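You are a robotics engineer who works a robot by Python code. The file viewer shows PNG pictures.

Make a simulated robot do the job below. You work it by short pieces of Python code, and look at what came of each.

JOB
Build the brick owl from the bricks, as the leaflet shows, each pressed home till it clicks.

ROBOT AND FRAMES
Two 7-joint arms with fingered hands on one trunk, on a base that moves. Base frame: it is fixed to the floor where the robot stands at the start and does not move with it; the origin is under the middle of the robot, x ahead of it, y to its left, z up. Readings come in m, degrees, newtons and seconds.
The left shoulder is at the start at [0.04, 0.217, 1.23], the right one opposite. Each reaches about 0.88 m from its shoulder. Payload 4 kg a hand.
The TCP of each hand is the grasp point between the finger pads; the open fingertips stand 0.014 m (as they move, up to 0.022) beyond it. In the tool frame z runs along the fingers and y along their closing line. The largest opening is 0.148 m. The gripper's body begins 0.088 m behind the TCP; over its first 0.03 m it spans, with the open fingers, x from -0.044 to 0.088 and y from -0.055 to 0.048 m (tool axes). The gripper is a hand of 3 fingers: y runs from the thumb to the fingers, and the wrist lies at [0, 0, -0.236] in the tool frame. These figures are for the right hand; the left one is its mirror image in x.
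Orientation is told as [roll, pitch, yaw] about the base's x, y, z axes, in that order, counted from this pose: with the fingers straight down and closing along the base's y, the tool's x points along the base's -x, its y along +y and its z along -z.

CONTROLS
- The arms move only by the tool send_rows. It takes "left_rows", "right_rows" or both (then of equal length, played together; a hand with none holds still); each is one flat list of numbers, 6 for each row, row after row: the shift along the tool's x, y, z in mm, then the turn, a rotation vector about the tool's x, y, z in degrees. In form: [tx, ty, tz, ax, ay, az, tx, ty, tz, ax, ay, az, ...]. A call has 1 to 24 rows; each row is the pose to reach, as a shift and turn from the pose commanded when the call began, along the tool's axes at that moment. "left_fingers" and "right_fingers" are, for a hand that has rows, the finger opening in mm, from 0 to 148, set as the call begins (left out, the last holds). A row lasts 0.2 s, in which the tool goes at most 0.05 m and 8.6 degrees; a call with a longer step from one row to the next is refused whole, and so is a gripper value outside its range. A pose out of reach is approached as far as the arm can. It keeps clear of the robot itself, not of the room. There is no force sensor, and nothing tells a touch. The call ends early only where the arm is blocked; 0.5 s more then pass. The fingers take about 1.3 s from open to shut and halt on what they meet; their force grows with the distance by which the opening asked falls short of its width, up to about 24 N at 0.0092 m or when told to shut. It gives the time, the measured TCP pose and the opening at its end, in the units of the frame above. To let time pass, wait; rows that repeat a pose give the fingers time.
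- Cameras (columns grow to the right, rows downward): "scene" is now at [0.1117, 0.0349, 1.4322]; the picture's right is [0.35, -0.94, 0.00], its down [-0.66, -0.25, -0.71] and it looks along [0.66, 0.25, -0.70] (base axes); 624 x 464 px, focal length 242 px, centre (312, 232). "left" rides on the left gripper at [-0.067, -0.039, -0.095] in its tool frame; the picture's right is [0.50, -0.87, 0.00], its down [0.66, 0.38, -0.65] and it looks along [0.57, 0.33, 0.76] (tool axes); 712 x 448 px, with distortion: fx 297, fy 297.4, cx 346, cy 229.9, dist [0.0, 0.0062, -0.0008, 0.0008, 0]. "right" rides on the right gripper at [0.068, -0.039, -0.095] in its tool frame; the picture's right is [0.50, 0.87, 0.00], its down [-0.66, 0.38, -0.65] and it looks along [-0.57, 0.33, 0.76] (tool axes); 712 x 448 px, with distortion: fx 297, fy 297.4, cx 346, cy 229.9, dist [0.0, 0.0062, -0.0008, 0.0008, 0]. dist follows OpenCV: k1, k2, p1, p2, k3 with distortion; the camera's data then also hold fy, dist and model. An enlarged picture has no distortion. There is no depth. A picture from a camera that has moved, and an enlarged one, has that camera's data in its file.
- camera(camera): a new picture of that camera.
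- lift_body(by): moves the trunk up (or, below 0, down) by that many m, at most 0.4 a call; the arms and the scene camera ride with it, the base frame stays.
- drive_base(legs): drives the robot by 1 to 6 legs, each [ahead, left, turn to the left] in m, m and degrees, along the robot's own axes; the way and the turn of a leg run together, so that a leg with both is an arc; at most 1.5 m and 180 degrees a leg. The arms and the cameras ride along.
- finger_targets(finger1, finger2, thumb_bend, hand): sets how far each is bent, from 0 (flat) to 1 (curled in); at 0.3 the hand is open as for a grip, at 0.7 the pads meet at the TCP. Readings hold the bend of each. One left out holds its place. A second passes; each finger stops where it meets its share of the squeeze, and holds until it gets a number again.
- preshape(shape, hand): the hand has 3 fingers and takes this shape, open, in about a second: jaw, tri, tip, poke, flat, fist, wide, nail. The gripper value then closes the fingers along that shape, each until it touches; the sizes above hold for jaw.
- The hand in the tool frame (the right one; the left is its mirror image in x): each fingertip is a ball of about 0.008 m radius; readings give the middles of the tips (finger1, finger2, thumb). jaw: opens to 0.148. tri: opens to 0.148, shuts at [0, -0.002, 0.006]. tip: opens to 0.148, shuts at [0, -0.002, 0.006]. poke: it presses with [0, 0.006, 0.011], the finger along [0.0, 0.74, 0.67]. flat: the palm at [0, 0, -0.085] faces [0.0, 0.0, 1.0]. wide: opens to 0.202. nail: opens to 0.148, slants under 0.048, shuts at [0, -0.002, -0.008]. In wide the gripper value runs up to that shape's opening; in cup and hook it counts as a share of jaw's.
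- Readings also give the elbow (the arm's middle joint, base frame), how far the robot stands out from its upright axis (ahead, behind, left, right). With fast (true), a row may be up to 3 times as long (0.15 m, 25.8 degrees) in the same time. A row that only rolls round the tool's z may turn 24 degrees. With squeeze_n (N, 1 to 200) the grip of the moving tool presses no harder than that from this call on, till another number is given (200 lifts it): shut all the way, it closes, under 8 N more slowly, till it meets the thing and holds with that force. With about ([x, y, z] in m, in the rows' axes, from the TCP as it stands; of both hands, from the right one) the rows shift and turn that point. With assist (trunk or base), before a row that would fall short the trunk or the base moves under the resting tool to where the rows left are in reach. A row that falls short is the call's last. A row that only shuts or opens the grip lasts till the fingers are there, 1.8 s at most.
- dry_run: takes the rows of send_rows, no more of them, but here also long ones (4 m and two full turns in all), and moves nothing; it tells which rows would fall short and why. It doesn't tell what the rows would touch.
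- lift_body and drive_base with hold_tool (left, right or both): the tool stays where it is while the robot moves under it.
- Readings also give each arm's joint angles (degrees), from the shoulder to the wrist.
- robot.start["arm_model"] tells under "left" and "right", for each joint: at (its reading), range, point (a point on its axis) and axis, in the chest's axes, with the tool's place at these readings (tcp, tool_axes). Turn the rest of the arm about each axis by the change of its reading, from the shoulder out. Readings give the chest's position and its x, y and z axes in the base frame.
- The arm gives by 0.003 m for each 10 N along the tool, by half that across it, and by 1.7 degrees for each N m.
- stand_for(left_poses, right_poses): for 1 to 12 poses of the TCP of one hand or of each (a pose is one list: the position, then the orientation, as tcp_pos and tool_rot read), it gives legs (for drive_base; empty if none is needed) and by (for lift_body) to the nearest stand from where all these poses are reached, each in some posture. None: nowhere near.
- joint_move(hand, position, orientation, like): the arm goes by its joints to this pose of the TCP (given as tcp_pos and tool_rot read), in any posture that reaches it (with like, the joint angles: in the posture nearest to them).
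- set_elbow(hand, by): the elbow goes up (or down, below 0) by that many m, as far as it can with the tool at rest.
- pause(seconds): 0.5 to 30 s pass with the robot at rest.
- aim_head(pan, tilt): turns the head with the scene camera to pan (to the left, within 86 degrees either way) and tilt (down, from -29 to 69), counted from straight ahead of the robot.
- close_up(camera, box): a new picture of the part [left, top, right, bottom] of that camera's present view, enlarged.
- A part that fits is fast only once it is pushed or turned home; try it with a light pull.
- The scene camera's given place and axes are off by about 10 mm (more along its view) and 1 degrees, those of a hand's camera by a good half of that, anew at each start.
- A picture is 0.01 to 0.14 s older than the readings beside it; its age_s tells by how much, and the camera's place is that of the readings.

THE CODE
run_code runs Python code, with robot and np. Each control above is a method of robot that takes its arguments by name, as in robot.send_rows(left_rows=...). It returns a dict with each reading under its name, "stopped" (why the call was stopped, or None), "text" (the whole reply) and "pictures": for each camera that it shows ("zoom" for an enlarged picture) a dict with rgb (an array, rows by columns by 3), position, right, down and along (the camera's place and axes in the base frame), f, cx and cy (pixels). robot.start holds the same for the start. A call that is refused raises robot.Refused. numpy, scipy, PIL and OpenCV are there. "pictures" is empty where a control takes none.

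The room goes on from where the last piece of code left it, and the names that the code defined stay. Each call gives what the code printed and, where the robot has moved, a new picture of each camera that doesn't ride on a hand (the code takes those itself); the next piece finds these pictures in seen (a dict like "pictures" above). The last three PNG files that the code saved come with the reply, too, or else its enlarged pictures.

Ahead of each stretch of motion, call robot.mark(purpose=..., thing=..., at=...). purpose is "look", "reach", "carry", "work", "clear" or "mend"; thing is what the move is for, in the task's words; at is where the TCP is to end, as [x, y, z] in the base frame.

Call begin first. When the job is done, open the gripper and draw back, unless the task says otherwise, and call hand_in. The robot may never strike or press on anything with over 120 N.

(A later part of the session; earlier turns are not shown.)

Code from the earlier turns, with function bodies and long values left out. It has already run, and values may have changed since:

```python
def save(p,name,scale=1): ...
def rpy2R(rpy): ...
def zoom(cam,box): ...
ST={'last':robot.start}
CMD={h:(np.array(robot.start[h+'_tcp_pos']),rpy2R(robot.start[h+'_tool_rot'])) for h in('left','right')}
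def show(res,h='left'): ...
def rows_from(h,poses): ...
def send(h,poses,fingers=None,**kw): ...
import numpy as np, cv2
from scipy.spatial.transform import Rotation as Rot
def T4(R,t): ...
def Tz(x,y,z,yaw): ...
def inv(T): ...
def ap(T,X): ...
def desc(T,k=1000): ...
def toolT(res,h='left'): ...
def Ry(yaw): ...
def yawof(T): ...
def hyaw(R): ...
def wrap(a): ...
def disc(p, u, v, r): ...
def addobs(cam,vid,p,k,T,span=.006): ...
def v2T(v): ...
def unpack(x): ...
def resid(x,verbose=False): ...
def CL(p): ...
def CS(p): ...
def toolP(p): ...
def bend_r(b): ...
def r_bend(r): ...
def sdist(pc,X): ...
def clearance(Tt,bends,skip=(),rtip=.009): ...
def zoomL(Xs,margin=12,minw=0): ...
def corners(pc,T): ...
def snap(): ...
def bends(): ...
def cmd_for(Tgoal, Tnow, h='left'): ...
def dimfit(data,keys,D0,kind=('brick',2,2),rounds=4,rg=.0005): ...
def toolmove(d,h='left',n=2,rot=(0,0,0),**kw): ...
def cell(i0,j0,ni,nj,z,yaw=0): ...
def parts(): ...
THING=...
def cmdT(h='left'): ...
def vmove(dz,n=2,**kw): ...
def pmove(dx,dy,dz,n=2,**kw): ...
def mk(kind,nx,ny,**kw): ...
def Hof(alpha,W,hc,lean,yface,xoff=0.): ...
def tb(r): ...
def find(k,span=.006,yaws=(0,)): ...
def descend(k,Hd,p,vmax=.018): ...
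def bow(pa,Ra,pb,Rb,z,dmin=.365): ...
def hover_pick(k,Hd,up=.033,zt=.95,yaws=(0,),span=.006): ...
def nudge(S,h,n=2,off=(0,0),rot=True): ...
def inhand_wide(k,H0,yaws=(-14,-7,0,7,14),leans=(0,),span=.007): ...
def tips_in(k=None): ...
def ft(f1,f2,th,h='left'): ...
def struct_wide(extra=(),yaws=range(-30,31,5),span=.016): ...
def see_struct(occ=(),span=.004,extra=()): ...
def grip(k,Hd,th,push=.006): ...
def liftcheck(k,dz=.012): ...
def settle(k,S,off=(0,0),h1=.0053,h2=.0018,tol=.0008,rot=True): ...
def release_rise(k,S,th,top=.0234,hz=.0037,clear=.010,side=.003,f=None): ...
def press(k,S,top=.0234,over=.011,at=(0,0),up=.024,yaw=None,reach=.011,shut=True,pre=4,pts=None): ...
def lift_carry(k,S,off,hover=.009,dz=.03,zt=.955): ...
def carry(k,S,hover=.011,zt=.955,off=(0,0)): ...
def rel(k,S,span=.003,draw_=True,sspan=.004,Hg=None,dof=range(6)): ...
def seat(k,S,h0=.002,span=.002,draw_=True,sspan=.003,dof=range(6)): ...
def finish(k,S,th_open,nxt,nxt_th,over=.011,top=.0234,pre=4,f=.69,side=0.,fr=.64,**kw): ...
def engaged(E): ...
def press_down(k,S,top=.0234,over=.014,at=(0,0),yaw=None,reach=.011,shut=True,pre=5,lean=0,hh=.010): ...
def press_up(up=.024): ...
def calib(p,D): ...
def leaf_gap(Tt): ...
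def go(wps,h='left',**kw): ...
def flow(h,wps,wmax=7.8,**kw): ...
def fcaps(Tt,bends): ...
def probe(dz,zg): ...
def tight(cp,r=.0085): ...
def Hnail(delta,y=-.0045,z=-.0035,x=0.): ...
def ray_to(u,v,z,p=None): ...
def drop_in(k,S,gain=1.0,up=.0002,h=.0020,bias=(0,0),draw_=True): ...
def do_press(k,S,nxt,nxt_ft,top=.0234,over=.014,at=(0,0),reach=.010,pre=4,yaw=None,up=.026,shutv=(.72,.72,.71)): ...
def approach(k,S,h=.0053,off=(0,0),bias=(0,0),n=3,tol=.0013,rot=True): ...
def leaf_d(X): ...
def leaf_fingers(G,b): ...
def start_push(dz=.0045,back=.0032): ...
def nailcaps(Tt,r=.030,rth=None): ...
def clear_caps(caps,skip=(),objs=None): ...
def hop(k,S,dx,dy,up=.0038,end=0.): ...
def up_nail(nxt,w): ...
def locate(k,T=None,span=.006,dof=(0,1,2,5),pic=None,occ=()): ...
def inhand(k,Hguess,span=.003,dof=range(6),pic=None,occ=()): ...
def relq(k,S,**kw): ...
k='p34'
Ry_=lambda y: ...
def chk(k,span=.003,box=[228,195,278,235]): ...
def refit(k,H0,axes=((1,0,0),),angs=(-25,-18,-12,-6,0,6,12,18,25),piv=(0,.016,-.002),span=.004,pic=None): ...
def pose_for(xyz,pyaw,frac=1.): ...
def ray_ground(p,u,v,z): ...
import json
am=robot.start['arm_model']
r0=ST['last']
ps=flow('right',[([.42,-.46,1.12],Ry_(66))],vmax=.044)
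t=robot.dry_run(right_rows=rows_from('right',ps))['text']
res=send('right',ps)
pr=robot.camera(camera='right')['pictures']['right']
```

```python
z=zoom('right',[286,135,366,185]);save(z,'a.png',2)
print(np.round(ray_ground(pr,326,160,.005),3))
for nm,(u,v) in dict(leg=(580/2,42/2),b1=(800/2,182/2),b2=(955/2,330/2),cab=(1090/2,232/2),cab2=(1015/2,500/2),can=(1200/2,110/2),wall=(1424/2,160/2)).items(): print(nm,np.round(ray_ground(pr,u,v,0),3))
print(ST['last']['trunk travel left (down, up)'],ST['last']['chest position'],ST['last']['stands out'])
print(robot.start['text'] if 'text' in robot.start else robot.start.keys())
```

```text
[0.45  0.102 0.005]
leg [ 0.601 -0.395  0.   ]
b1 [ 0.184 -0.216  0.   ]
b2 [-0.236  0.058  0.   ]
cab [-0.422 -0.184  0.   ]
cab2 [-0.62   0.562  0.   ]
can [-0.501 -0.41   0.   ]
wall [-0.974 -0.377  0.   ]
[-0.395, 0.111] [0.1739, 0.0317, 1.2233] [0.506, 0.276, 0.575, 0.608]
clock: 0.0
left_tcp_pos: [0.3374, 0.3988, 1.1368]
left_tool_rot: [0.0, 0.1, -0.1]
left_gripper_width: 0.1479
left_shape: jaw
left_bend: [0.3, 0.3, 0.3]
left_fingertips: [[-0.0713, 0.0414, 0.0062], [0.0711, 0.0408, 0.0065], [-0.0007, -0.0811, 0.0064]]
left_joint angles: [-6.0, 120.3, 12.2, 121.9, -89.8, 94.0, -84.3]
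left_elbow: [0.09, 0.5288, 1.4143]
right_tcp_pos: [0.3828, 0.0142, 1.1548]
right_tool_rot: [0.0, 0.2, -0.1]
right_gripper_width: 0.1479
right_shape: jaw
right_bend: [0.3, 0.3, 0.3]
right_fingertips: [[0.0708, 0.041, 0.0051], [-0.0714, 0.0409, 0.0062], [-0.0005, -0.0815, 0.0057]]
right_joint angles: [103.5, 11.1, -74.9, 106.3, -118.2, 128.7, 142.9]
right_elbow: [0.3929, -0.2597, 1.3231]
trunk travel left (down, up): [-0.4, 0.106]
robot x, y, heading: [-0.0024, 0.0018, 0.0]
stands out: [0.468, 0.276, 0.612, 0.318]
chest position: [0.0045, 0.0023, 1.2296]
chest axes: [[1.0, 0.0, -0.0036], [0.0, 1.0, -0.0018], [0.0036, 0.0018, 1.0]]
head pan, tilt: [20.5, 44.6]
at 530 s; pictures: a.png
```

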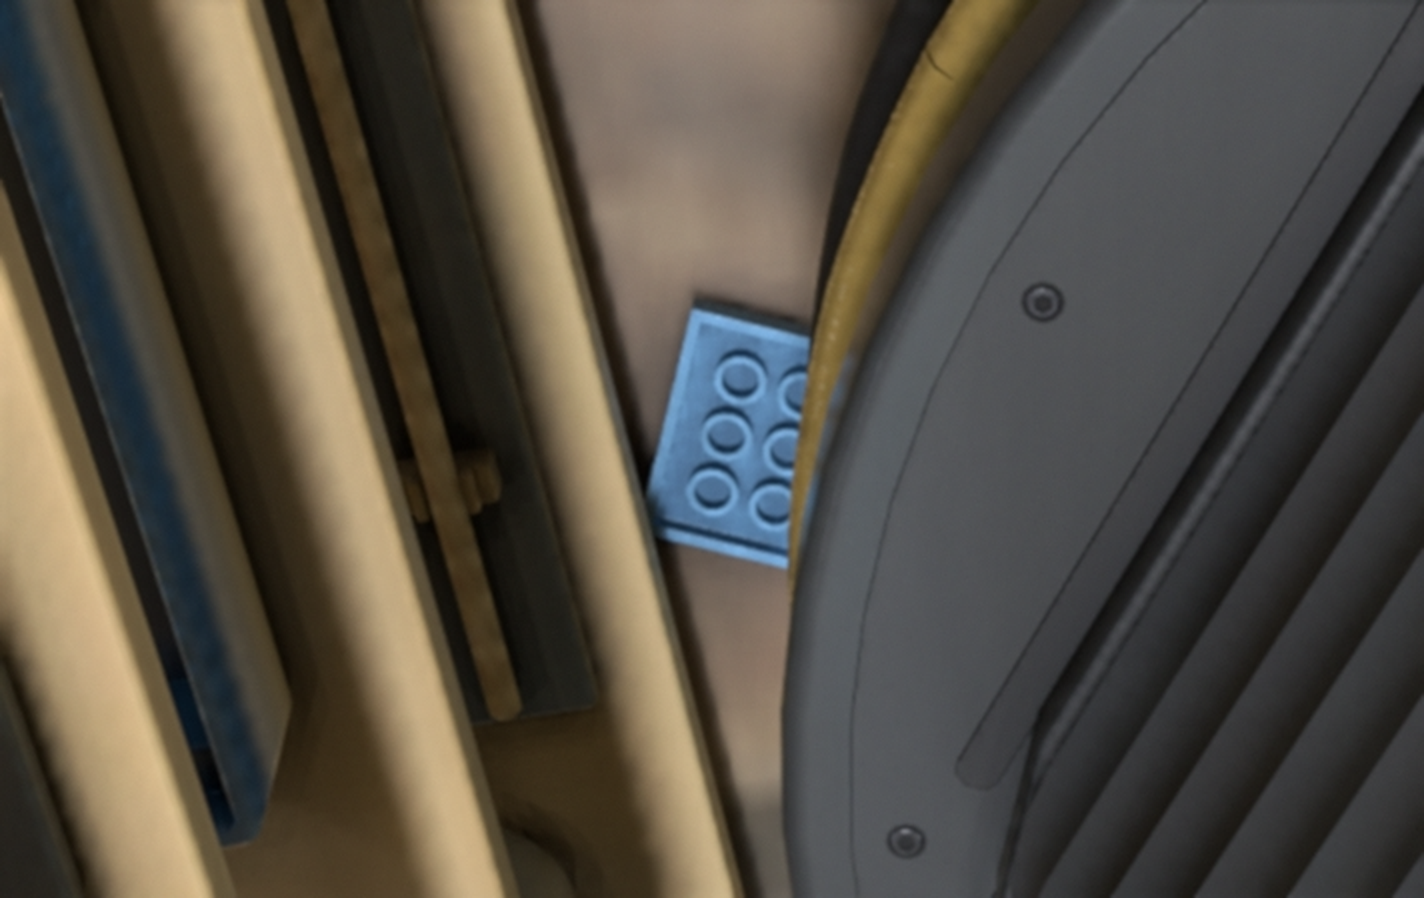

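```python
ST['prA']=pr;ST['zA']=z
robot.mark(purpose='mend',thing=THING[k],at=[.44,.10,.008])
res=robot.drive_base(legs=[[-.164,-.10,0]]);ST['last']=res;print(res['text'])
pr2=robot.camera(camera='right')['pictures']['right'];save(pr2,'a.png',2)
save(snap(),'b.png',2)
```

```text
clock: 532.6
left_tcp_pos: [0.4115, 0.0986, 1.031]
left_tool_rot: [0.2, -0.2, 12.1]
left_gripper_width: 0.0412
left_shape: nail
left_bend: [0.63, 0.63, 0.52]
left_fingertips: [[-0.0243, 0.0148, -0.0073], [0.0246, 0.0137, -0.0081], [-0.0004, -0.0274, -0.0083]]
left_joint angles: [93.6, 57.9, -84.3, 132.7, -122.1, 117.0, -19.9]
left_elbow: [0.4108, 0.3779, 1.24]
right_tcp_pos: [0.2286, -0.4894, 1.1192]
right_tool_rot: [-0.1, 0.1, 65.9]
right_gripper_width: 0.1479
right_shape: jaw
right_bend: [0.3, 0.3, 0.3]
right_fingertips: [[0.0708, 0.041, 0.0051], [-0.0714, 0.0409, 0.0062], [-0.0005, -0.0815, 0.0057]]
right_joint angles: [112.3, 66.1, -93.3, 111.1, -121.5, 128.4, 2.5]
right_elbow: [-0.0338, -0.5742, 1.2912]
trunk travel left (down, up): [-0.395, 0.111]
robot x, y, heading: [-0.0195, 0.003, -22.2]
stands out: [0.507, 0.276, 0.576, 0.607]
chest position: [-0.0151, 0.001, 1.2238]
chest axes: [[0.9271, -0.3749, -0.0043], [0.3749, 0.9271, 0.0], [0.004, -0.0016, 1.0]]
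head pan, tilt: [20.5, 44.6]
at 533 s; pictures: scene, a.png, b.png
```

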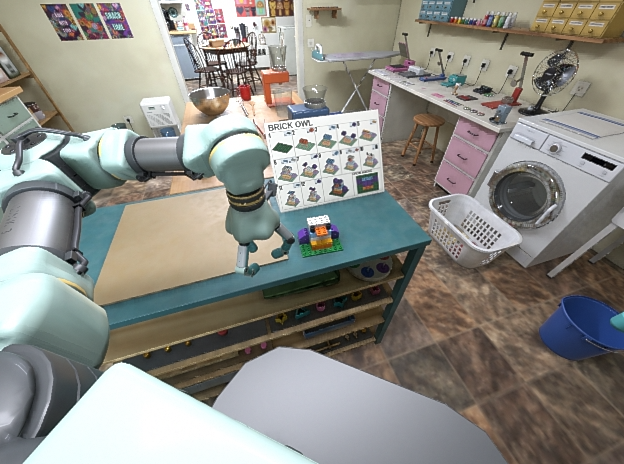

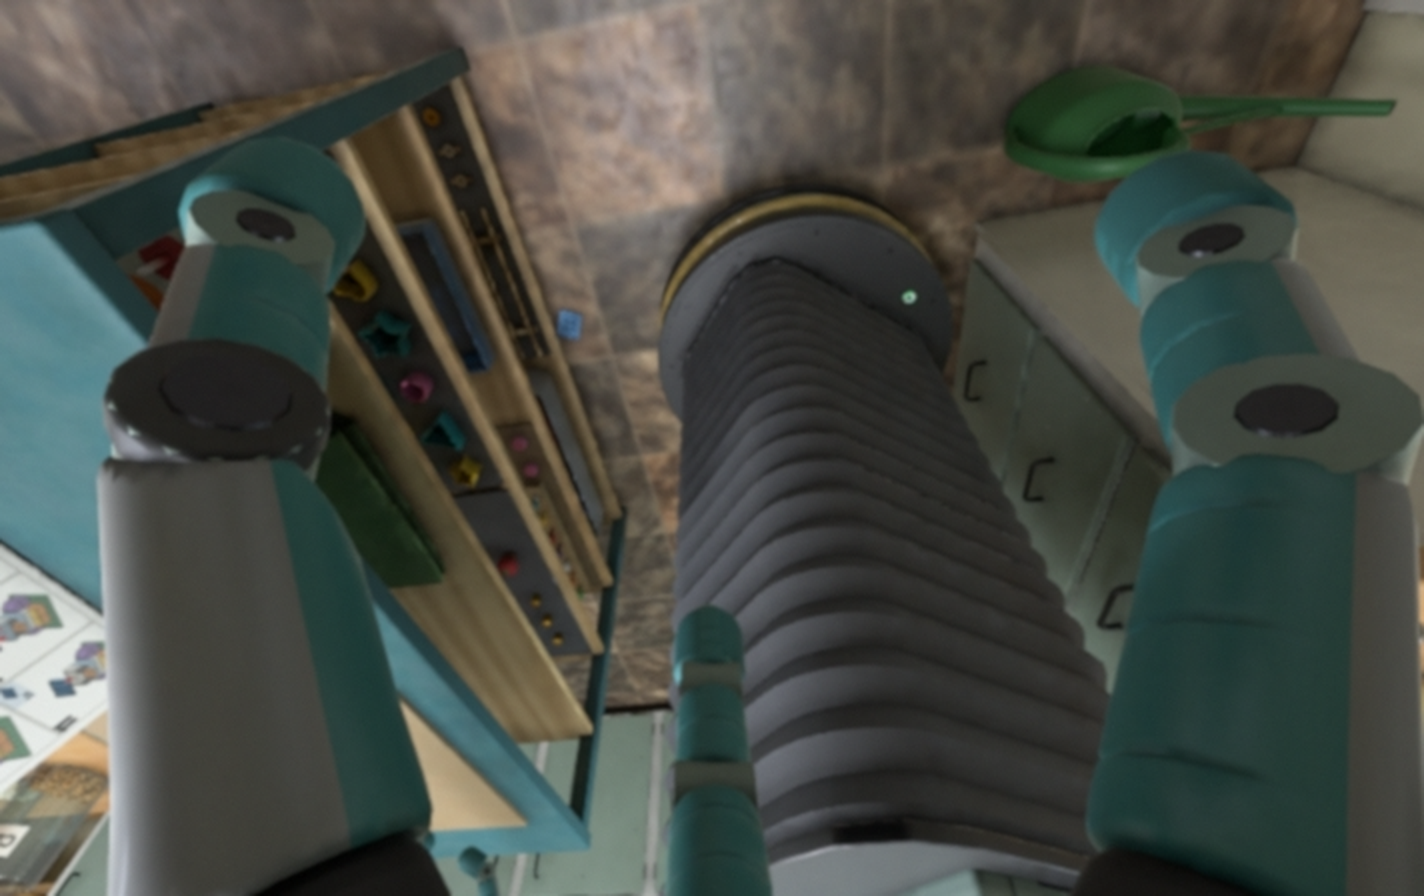

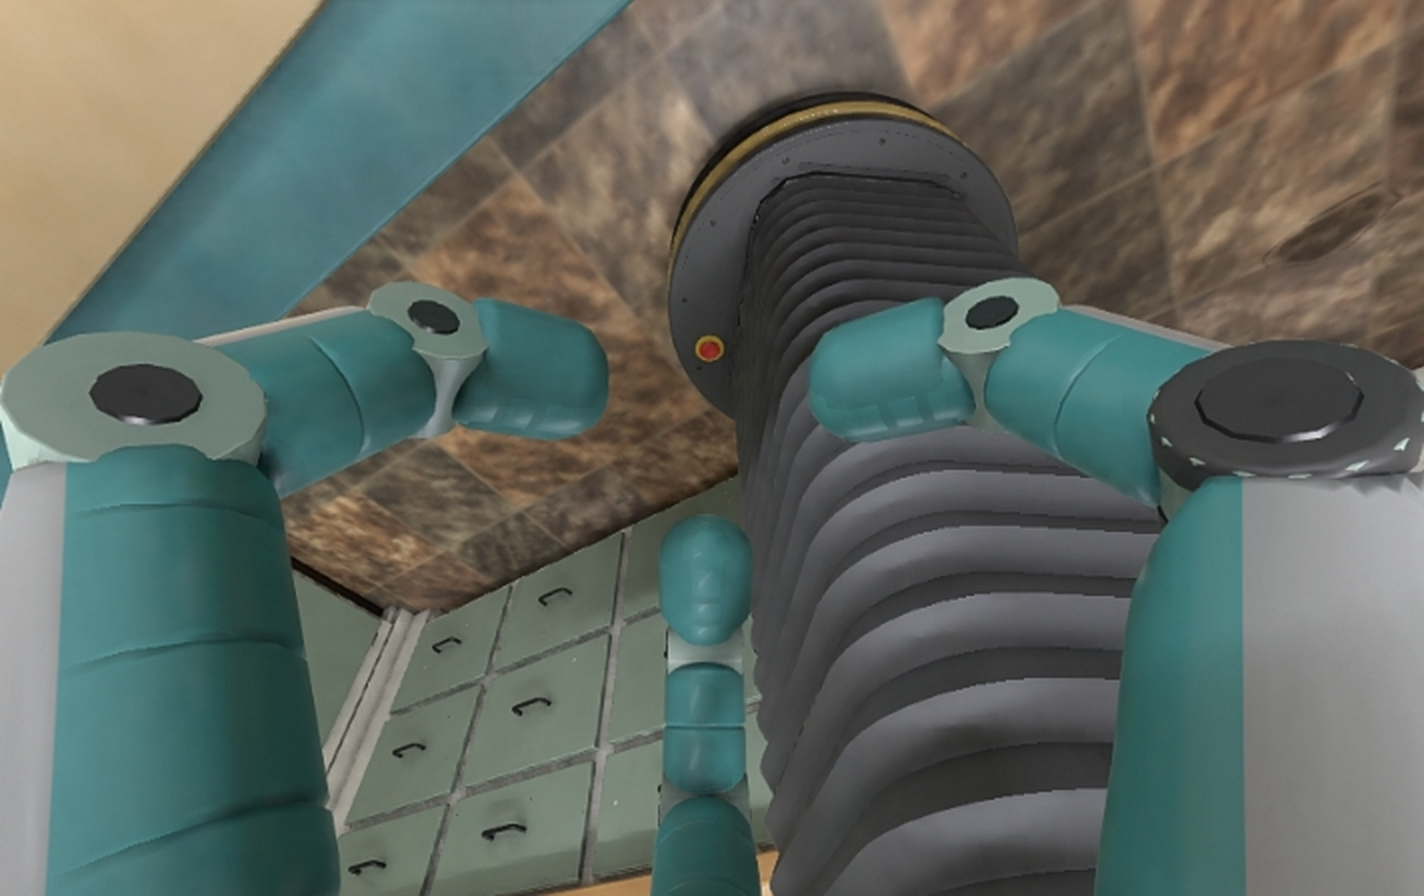

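```python
z2=zoom('right',[245,137,325,187]);save(z2,'a.png',2);ST['prB']=pr2;ST['zB']=z2
z3=zoom('scene',[340,250,420,360]);save(z3,'b.png',2)
z4=zoom('right',[195,10,275,60]);save(z4,'c.png',2)
print(z2['rgb'].shape,z3['rgb'].shape)
print(json.dumps(am['right']))
```

```text
(449, 712, 3) (464, 624, 3)
{"at": [103.48, 11.15, -74.92, 106.31, -118.16, 128.7, 142.92], "range": [[-66.0, 170.0], [-23.0, 147.0], [-147.0, 147.0], [2.0, 144.0], [-164.0, 164.0], [-164.0, 164.0], [-172.0, 172.0]], "point": [[0.0356, -0.1486, 0.0007], [0.0356, -0.2187, 0.0006], [0.14, -0.24, 0.026], [0.3873, -0.261, 0.0942], [0.4023, -0.173, 0.1231], [0.3734, 0.0089, 0.1649], [0.3737, 0.0091, 0.1099]], "axis": [[0.0, -1.0, -0.0018], [0.2365, 0.0017, -0.9716], [0.9533, -0.1937, 0.2317], [-0.2773, -0.2569, 0.9258], [-0.1528, 0.9631, 0.2215], [-0.6873, 0.5256, -0.5014], [0.0046, 0.0037, -1.0]], "slides": [false, false, false, false, false, false, false], "tcp": [0.3745, 0.0098, -0.0707], "tool_axes": [[-1.0, 0.0025, -0.0045], [0.0025, 1.0, 0.0037], [0.0046, 0.0037, -1.0]]}
at 533 s; pictures: a.png, b.png, c.png
```

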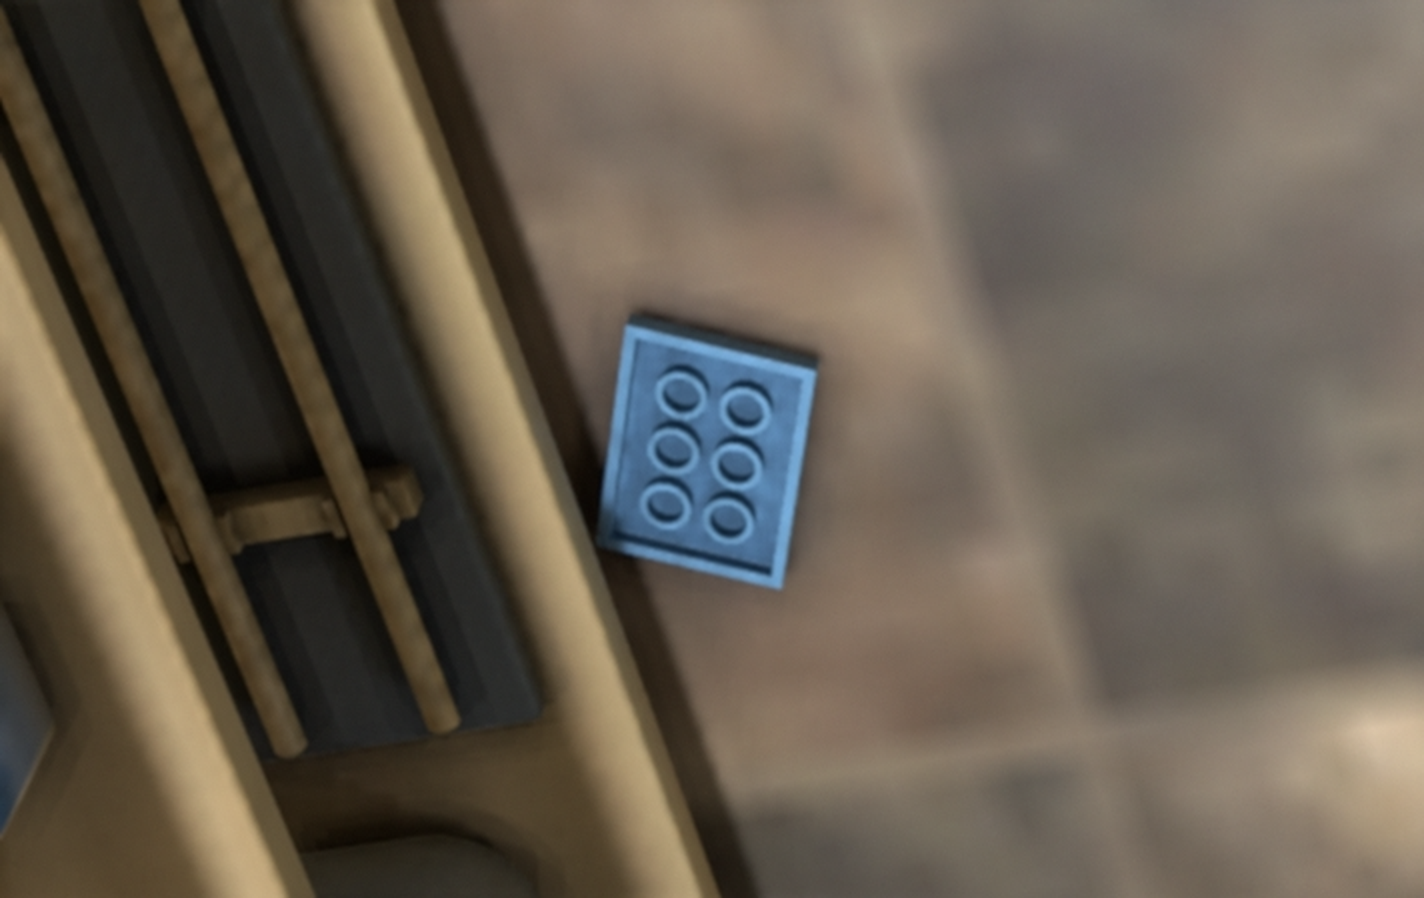

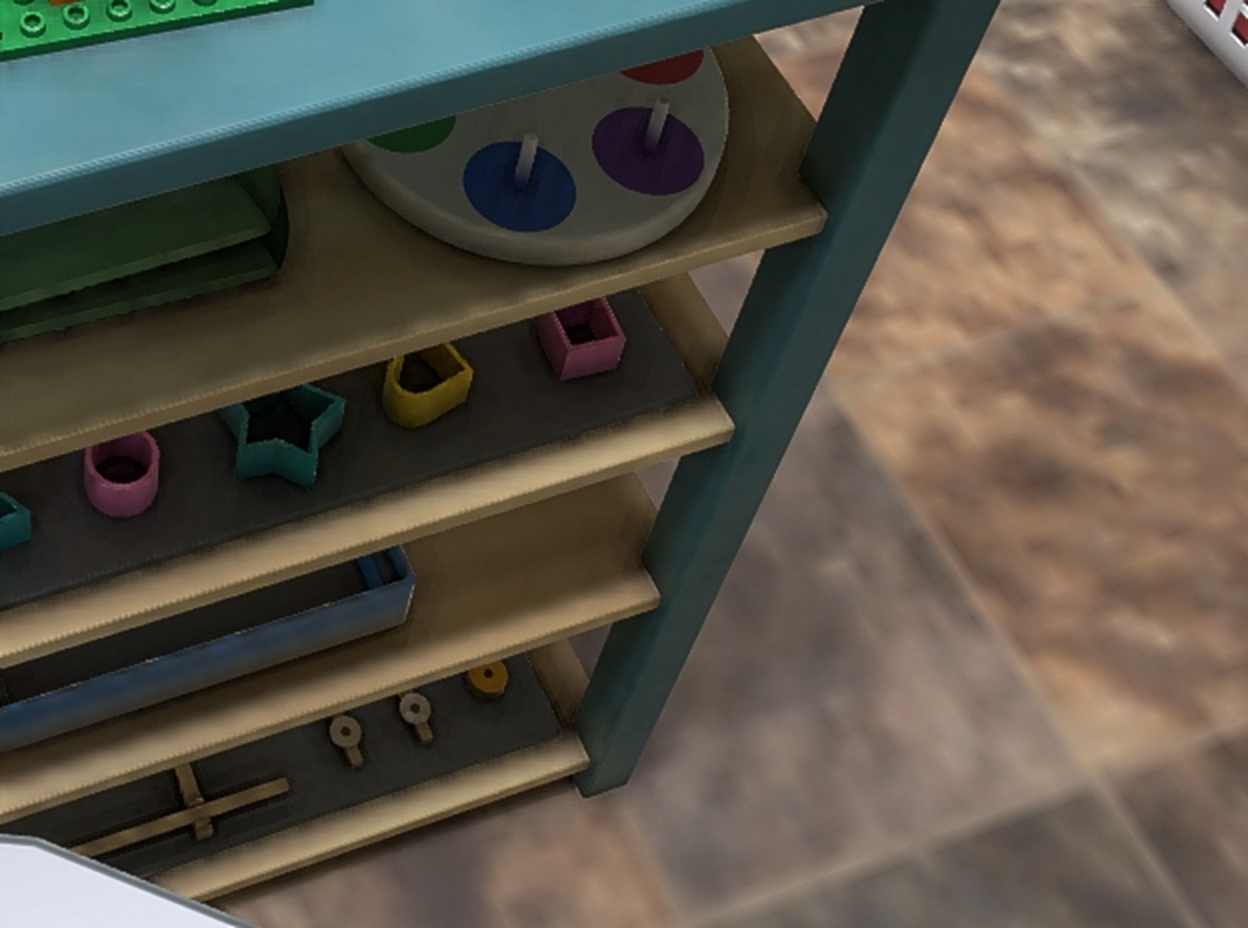

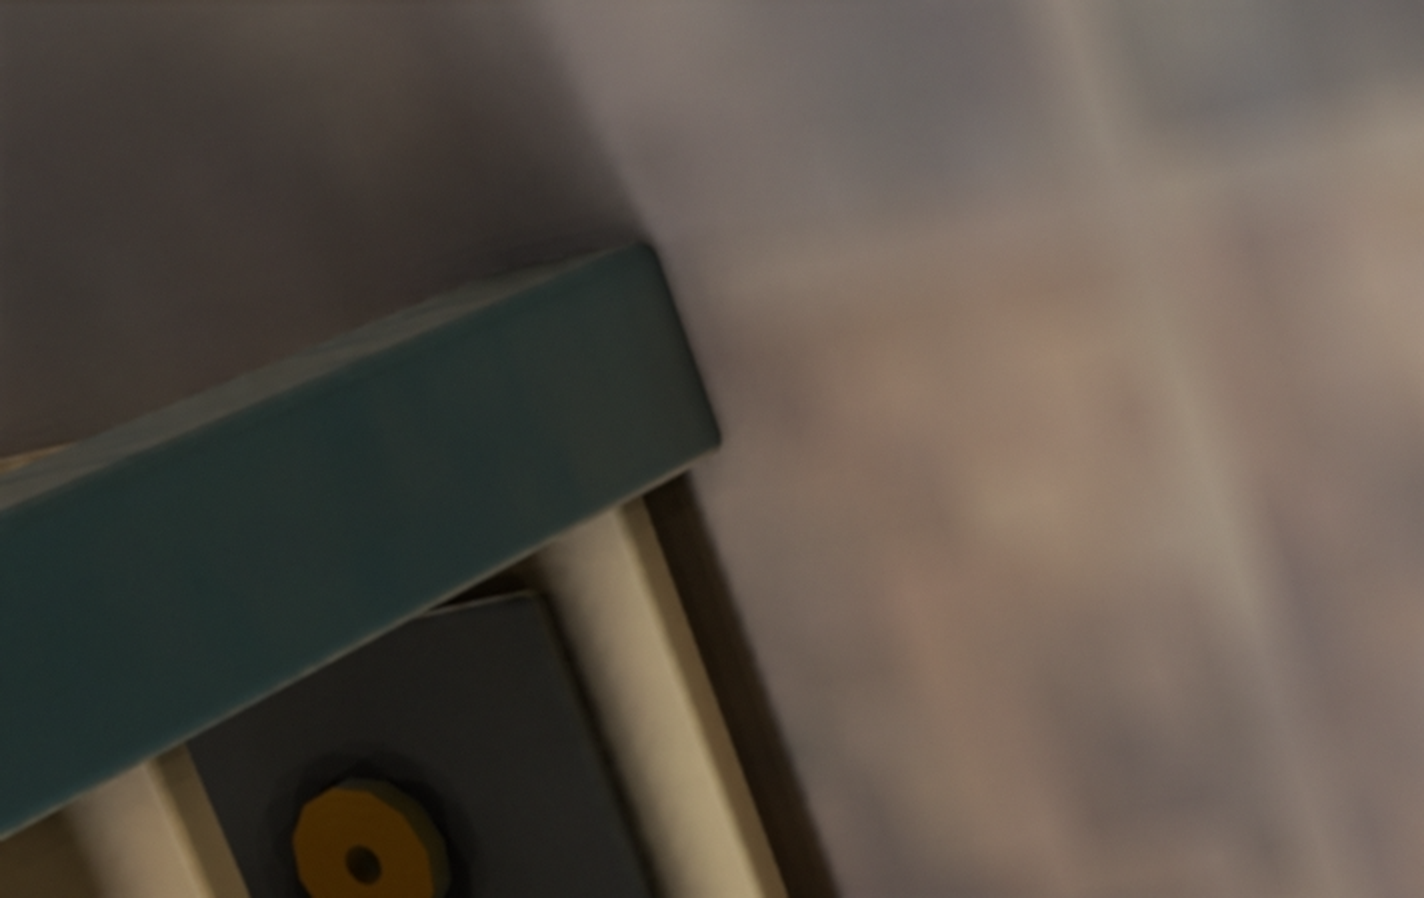

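```python
cs=np.array([ray_ground(z2,u/2,v/2,.0106) for u,v in((627,325),(817,370),(782,588),(599,545))]);print(np.round(cs,4),np.round(np.linalg.norm(cs-np.roll(cs,-1,0),axis=1),4),cs.mean(0))
ax=(cs[3]-cs[0]+cs[2]-cs[1]);print('long axis',np.degrees(np.arctan2(ax[1],ax[0])))
pl=np.array([ray_ground(z2,u/2,v/2,0) for u,v in((437,0),(757,895))]+[ray_ground(z4,u/2,v/2,0) for u,v in((692,470),(838,895))]);print(np.round(pl,4))
d=pl[1]-pl[2];tang=np.degrees(np.arctan2(d[1],d[0]));print('plinth dir',tang)
nn=np.array([np.cos(np.radians(tang-90)),np.sin(np.radians(tang-90)),0]);tt=np.array([-nn[1],nn[0],0])
print('plinth n',pl@nn,'corners n',cs@nn,'t',cs@tt)
lg=np.array([ray_ground(z4,u/2,v/2,0) for u,v in((652,245),(721,440))]);print('leg n,t',lg@nn,lg@tt)
def ray_plane(p,u,v,n,c):
    d=np.array(p['along'])+np.array(p['right'])*(u-p['cx'])/p['f']+np.array(p['down'])*(v-p['cy'])/p['f'];o=np.array(p['position']);return o+d*(c-o@n)/(d@n)
tl=(lg@tt)[1]
print('shelf edge on leg face (right cam)',[np.round([ray_plane(z4,u/2,v/2,tt,tl)@nn],3) for u,v in((640,497),)])
lg2=np.array([ray_ground(z3,u/2,v/2,0) for u,v in((584,798),(630,786))]);print('leg scene',lg2@nn,lg2@tt)
for u,v in((588,768),(589,757),(660,592),(735,425),(828,215)):
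    X=ray_plane(z3,u/2,v/2,nn,(lg2@nn).mean()+.005);print(np.round([X@nn,X@tt,X[2]],3))
ps_=robot.camera(camera='scene')['pictures']['scene']
for u,v in((430,240),(200,305),(110,325)): X=ray_ground(ps_,u,v,.863);print('top',np.round([X@nn,X@tt],3))
for u,v in((975/2,262/2),(948/2,372/2)): X=ray_ground(pr2,u,v,0);print('cab',np.round([X@nn,X@tt],3))
pl_=snap()
for u,v in((440,612),(735,478),(385,615),(292,560)): X=ray_ground(pl_,u/2,v/2,0);print('cabL',np.round([X@nn,X@tt],3))
```

```text
[[0.4626 0.0639 0.0106]
 [0.4161 0.0714 0.0106]
 [0.4262 0.1338 0.0106]
 [0.4723 0.126  0.0106]] [0.0471 0.0632 0.0468 0.0629] [0.4443 0.0988 0.0106]
long axis 80.94932712079587
[[ 0.5061 -0.0111  0.    ]
 [ 0.4368  0.2347  0.    ]
 [ 0.6046 -0.362   0.    ]
 [ 0.5856 -0.2904  0.    ]]
plinth dir 105.70610564236875
plinth n [0.4842 0.484  0.484  0.4851] corners n [0.4626 0.4199 0.4465 0.4888] t [-0.0637 -0.0439  0.0134 -0.0065]
leg n,t [0.4765 0.4764] [-0.5475 -0.5158]
shelf edge on leg face (right cam) [array([0.47])]
leg scene [0.4875 0.4854] [-0.5331 -0.5666]
[ 0.491 -0.529  0.045]
[ 0.491 -0.525  0.066]
[ 0.491 -0.521  0.307]
[ 0.491 -0.52   0.494]
[ 0.491 -0.518  0.677]
top [ 0.487 -0.552]
top [0.467 0.147]
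top [0.476 0.352]
cab [-0.426 -0.014]
cab [-0.398  0.256]
cabL [-0.416  1.517]
cabL [-0.434  0.422]
cabL [-0.329  1.68 ]
cabL [0.001 1.678]
at 533 s; pictures: none, as the robot has not moved
```

```python
from scipy.optimize import least_squares
def armfk(h,q):
    m=am[h];T=np.eye(4);P=[]
    for i in range(7):
        a=np.array(m['axis'][i]);a=a/np.linalg.norm(a);c=np.array(m['point'][i]);P.append(ap(T,c))
        R=Rot.from_rotvec(a*np.radians(q[i]-m['at'][i])).as_matrix();T=T@T4(R,c-R@c)
    U,_,Vt=np.linalg.svd(np.array(m['tool_axes']).T);return T@T4(U@Vt,m['tcp']),np.array(P)
def chestT(r=None):
    r=r or ST['last'];U,_,Vt=np.linalg.svd(np.array(r['chest axes']).T);return T4(U@Vt,r['chest position'])
for h in('left','right'):
    T,P=armfk(h,ST['last'][h+'_joint angles']);print(h,desc(chestT()@T),ST['last'][h+'_tcp_pos'],np.round(ap(chestT(),P[3]),3),ST['last'][h+'_elbow'])
def armik(h,C,G,q0,w=.002):
    rg=np.array(am[h]['range']);Gc=inv(C)@G;q0=np.clip(np.array(q0,float),rg[:,0]+3,rg[:,1]-3)
    def f(q):
        T,_=armfk(h,q);return np.r_[(T[:3,3]-Gc[:3,3])*100,Rot.from_matrix(T[:3,:3].T@Gc[:3,:3]).as_rotvec()*20,(q-q0)*w]
    s=least_squares(f,q0,bounds=(rg[:,0]+1,rg[:,1]-1));return s.x,np.linalg.norm(s.fun[:6])
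NT=T4(np.stack([nn,tt,[0,0,1]],1),[0,0,0]);A0=tang-90;print('A0',A0)
def W(n,t,z): return ap(NT,np.array([n,t,z]))
def leanR(yaw,lean,dirn=None):
    d=nn if dirn is None else dirn;return Rot.from_rotvec(np.cross([0,0,-1],d)*np.radians(lean)).as_matrix()@Ry_(yaw)
print(leanR(45.7,25)[:,2]@nn)
Bn,Bt,hd=.10,.25,30+A0
C=Tz(*W(Bn,Bt,0)[:2],.829,hd);C=C@Tz(.004,0,0,0)
poses={'hover':T4(leanR(45.7,10),W(.37,-.04,.11)),'drag0':T4(leanR(45.7,25),W(.44,-.03,.022)),'drag1':T4(leanR(45.7,15),W(.35,-.09,.022)),'grip':T4(Ry_(-9),W(.365,-.06,.014))}
for q0 in([-20,20,0,60,0,-40,0],[-20,20,0,60,-150,40,150],[20,35,-70,70,-120,40,90]):
    q=q0;print(q0)
    for nm,G in poses.items():
        q,e=armik('right',C,G,q);T,P=armfk('right',q);Pw=ap(inv(NT)@C,P);print(' ',nm,np.round(q),round(e,3),'elbow',np.round(Pw[3],3),'wrist',np.round(Pw[5],3),'rB',round(np.hypot(Pw[5][0]-Bn,Pw[5][1]-Bt),3))
```

```text
left xyz [ 406.95   99.12 1034.47] rpy [ 179.92    0.28 -167.9 ] [0.4115, 0.0986, 1.031] [0.411 0.376 1.242] [0.4108, 0.3779, 1.24]
right xyz [ 224.75 -490.5  1121.06] rpy [-179.73    0.01 -114.18] [0.2286, -0.4894, 1.1192] [-0.034 -0.575  1.289] [-0.0338, -0.5742, 1.2912]
A0 15.706105642368755
0.42261826174069944
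[-20, 20, 0, 60, 0, -40, 0]
  hover [-30.  42. -34.  88.  15. -43. -30.] 0.001 elbow [ 0.258 -0.181  0.573] wrist [ 0.329 -0.04   0.342] rB 0.37
  drag0 [-18.  20. -14.  49. -28. -13. -35.] 0.005 elbow [ 0.234 -0.061  0.492] wrist [ 0.341 -0.03   0.236] rB 0.369
  drag1 [-25.  28. -27.  52. -14. -12. -32.] 0.001 elbow [ 0.224 -0.115  0.52 ] wrist [ 0.289 -0.09   0.25 ] rB 0.389
  grip [-17.  29. -26.  50.  46. -31. -28.] 0.002 elbow [ 0.265 -0.094  0.508] wrist [ 0.365 -0.06   0.25 ] rB 0.408
[-20, 20, 0, 60, -150, 40, 150]
  hover [ -38.   17.   10.   84. -163.   46.   60.] 1.982 elbow [ 0.135 -0.108  0.535] wrist [ 0.33  -0.068  0.338] rB 0.392
  drag0 [ -18.   10.   13.   49. -162.   11.   60.] 0.002 elbow [ 0.204 -0.02   0.479] wrist [ 0.34  -0.03   0.236] rB 0.369
  drag1 [ -28.   16.    5.   52. -150.   16.   59.] 0.001 elbow [ 0.176 -0.075  0.505] wrist [ 0.289 -0.09   0.25 ] rB 0.389
  grip [ -19.   14.   13.   50. -163.   44.  102.] 0.003 elbow [ 0.217 -0.043  0.486] wrist [ 0.365 -0.06   0.25 ] rB 0.408
[20, 35, -70, 70, -120, 40, 90]
  hover [ -38.   17.   10.   84. -163.   46.   60.] 1.982 elbow [ 0.135 -0.108  0.535] wrist [ 0.33  -0.068  0.338] rB 0.392
  drag0 [ -18.   10.   13.   49. -162.   11.   60.] 0.002 elbow [ 0.204 -0.02   0.479] wrist [ 0.34  -0.03   0.236] rB 0.369
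  drag1 [ -28.   16.    5.   52. -150.   16.   59.] 0.001 elbow [ 0.176 -0.075  0.505] wrist [ 0.289 -0.09   0.25 ] rB 0.389
  grip [ -19.   14.   13.   50. -163.   44.  102.] 0.003 elbow [ 0.217 -0.043  0.486] wrist [ 0.365 -0.06   0.25 ] rB 0.408
at 533 s; pictures: none, as the robot has not moved
```

```python
Gh=T4(leanR(45.7,10),W(.325,-.09,.115));qh,e=armik('right',C,Gh,[-30,42,-34,88,15,-43,-30]);print(np.round(qh),e)
Gnow=chestT()@inv(C)@Gh;T,P=armfk('right',qh);print('now n,t',np.round(ap(inv(NT)@chestT(),np.vstack([P[[1,3,5]],T[:3,3]])),3))
def R2rpy(R):
    return (Rot.from_matrix(R@rpy2R([0,0,0]).T).as_euler('xyz',degrees=True)).tolist()
print(R2rpy(rpy2R([10,20,30])))
q0=np.array(ST['last']['right_joint angles'])
for s in np.linspace(0,1,9):
    T,P=armfk('right',q0+(qh-q0)*s);print(np.round(ap(inv(NT)@chestT(),np.vstack([P[[3,5]],T[:3,3]])),2).tolist())
```

```text
[-39.  43. -30.  86.   6. -35. -29.] 0.0004970440589979285
now n,t [[-0.12  -0.19   1.224]
 [-0.388 -0.281  0.992]
 [-0.264 -0.291  0.742]
 [-0.249 -0.328  0.51 ]]
[10.000000000000004, 20.000000000000004, 30.000000000000004]
[[-0.19, -0.54, 1.29], [0.08, -0.53, 1.36], [0.08, -0.53, 1.12]]
[[-0.16, -0.55, 1.24], [0.12, -0.55, 1.27], [0.14, -0.48, 1.05]]
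[[-0.15, -0.55, 1.17], [0.13, -0.55, 1.18], [0.19, -0.42, 0.99]]
[[-0.15, -0.54, 1.11], [0.13, -0.54, 1.07], [0.23, -0.37, 0.94]]
[[-0.17, -0.5, 1.04], [0.1, -0.52, 0.97], [0.26, -0.36, 0.89]]
[[-0.21, -0.46, 0.99], [0.04, -0.48, 0.88], [0.25, -0.39, 0.81]]
[[-0.27, -0.4, 0.97], [-0.04, -0.43, 0.8], [0.16, -0.41, 0.69]]
[[-0.33, -0.34, 0.96], [-0.15, -0.36, 0.75], [-0.01, -0.4, 0.57]]
[[-0.39, -0.28, 0.99], [-0.26, -0.29, 0.74], [-0.25, -0.33, 0.51]]
at 533 s; pictures: none, as the robot has not moved
```

```python
robot.mark(purpose='mend',thing=THING[k],at=[float(x) for x in cs.mean(0)])
res=robot.joint_move(hand='right',position=[float(x) for x in Gnow[:3,3]],orientation=R2rpy(Gnow[:3,:3]),like=[float(x) for x in qh]);ST['last']=res;show(res,'right');print(res['right_elbow'],res['stands out'],res['robot x, y, heading'],res['trunk travel left (down, up)'])
save(robot.camera(camera='right')['pictures']['right'],'a.png',1.5)
```

```text
t 539.6 stopped None | right [-0.1519, -0.382, 0.5097] [-5.0, -8.3, -21.7] w 0.1479 bend [0.3, 0.3, 0.3] q [-38.8, 43.3, -31.3, 86.2, 4.5, -34.6, -26.1]
[-0.2985, -0.3765, 0.992] [0.471, 0.276, 0.575, 0.534] [-0.0195, 0.003, -22.2] [-0.395, 0.111]
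at 540 s; pictures: scene, a.png
```

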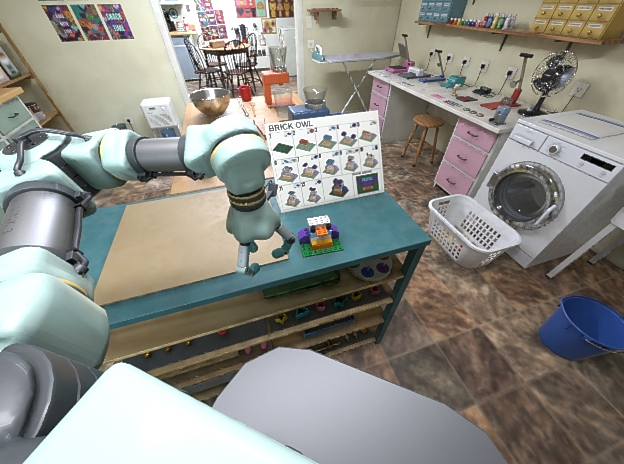

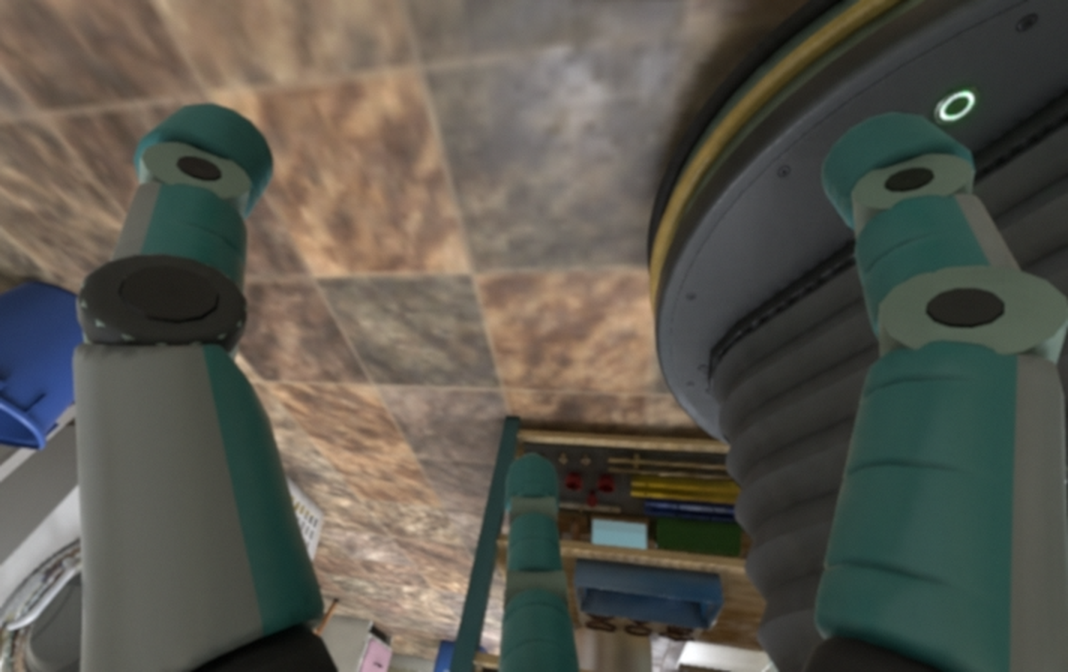

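```python
x,y,h0=ST['last']['robot x, y, heading'];Bw=W(Bn,Bt,0);dd=Rot.from_euler('z',-hd,degrees=True).apply([Bw[0]-x,Bw[1]-y,0]);print(dd,hd-h0)
res=robot.drive_base(legs=[[0,0,float(hd-h0)],[float(dd[0]),float(dd[1]),0]]);ST['last']=res;print(res['stopped'],res['robot x, y, heading'],Bw)
def nt(X): return np.round(ap(inv(NT),np.array(X,float)),3)
for q in('left_tcp_pos','left_elbow','right_tcp_pos','right_elbow','chest position'): print(q,nt(res[q]))
pr3=robot.camera(camera='right')['pictures']['right'];save(pr3,'a.png',2);save(snap(),'b.png',1.5)
```

```text
[0.2231 0.1505 0.    ] 67.90610564236876
None [0.0218, 0.2652, 46.7] [0.0286 0.2677 0.    ]
left_tcp_pos [0.277 0.651 1.033]
left_elbow [0.057 0.822 1.242]
right_tcp_pos [ 0.323 -0.087  0.51 ]
right_elbow [ 0.232 -0.197  0.993]
chest position [0.096 0.251 1.224]
at 545 s; pictures: scene, a.png, b.png
```

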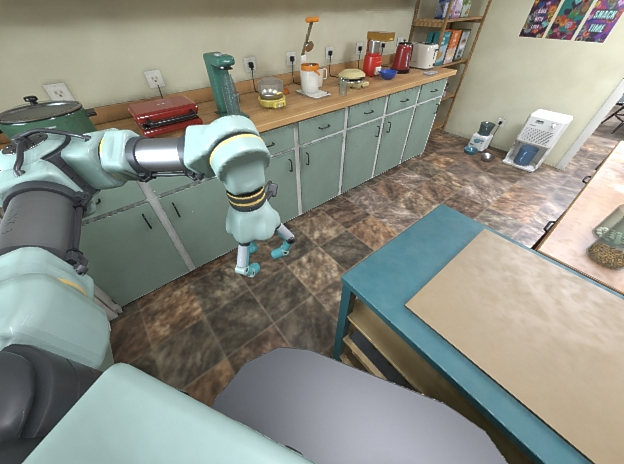

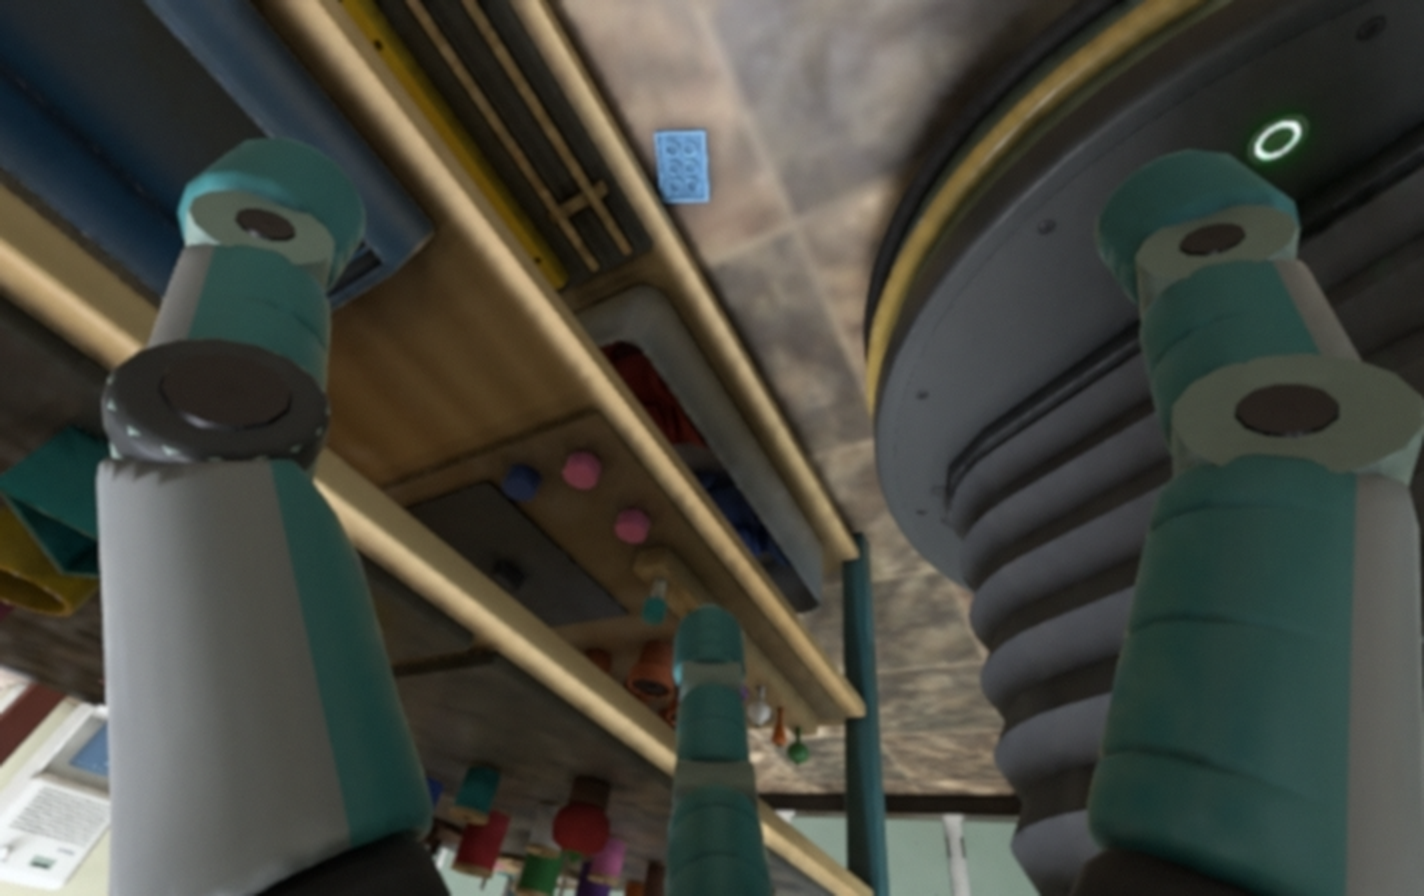

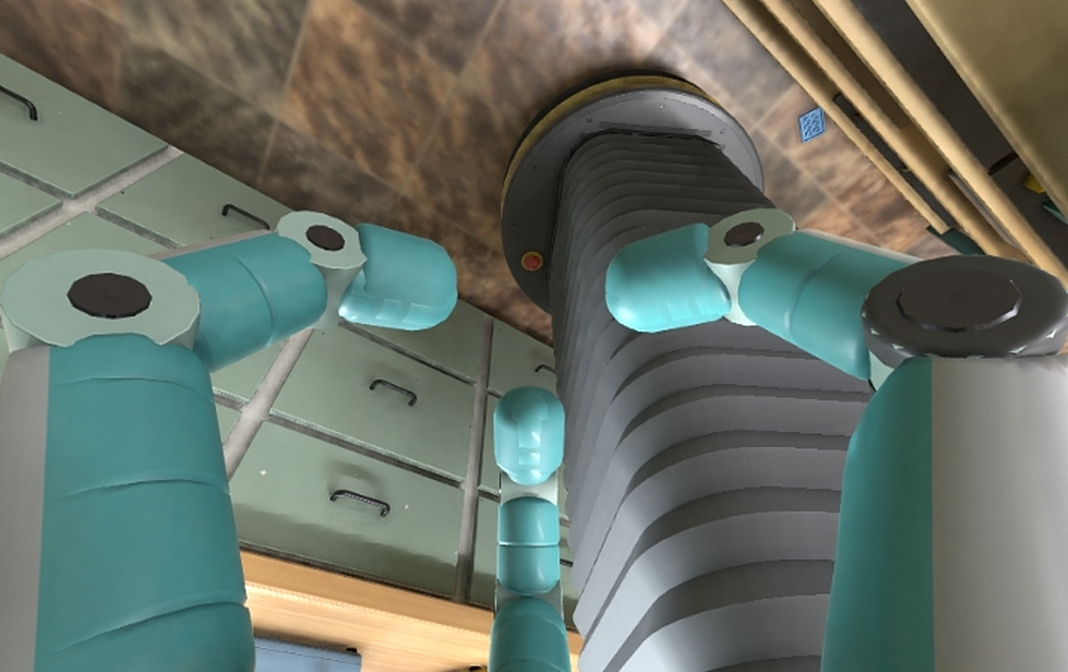

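```python
ps_=robot.camera(camera='scene')['pictures']['scene'];mx=0
for u,v in((280,348),(310,350),(460,415),(500,450)):
    print([nt(ray_ground(ps_,u,v,zz)).tolist() for zz in(1.0,1.15)]);mx=max(mx,nt(ray_ground(ps_,u,v,1.0))[0])
assert mx<.46
res=robot.lift_body(by=-.39);ST['last']=res;print(res['stopped'],res['trunk travel left (down, up)']);show(res,'right')
for q in('left_tcp_pos','left_elbow','right_tcp_pos','right_elbow','chest position'): print(q,nt(res[q]))
CMD['right']=(np.array(res['right_tcp_pos']),rpy2R(res['right_tool_rot']));CMD['left']=(np.array(res['left_tcp_pos']),rpy2R(res['left_tool_rot']))
pr3=robot.camera(camera='right')['pictures']['right'];save(pr3,'a.png',2);save(snap(),'b.png',1.5)
```

```text
[[0.225, 0.488, 1.0], [0.206, 0.434, 1.15]]
[[0.262, 0.454, 1.0], [0.231, 0.412, 1.15]]
[[0.375, 0.251, 1.0], [0.304, 0.28, 1.15]]
[[0.38, 0.199, 1.0], [0.307, 0.246, 1.15]]
None [-0.006, 0.5]
t 550.5 stopped None | right [0.334, 0.0057, 0.121] [-5.1, -8.3, 46.8] w 0.1479 bend [0.3, 0.3, 0.3] q [-38.7, 43.4, -31.3, 86.3, 4.7, -34.7, -26.1]
left_tcp_pos [0.276 0.653 0.645]
left_elbow [0.056 0.82  0.854]
right_tcp_pos [ 0.323 -0.085  0.121]
right_elbow [ 0.231 -0.197  0.607]
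chest position [0.096 0.251 0.836]
at 551 s; pictures: scene, a.png, b.png
```

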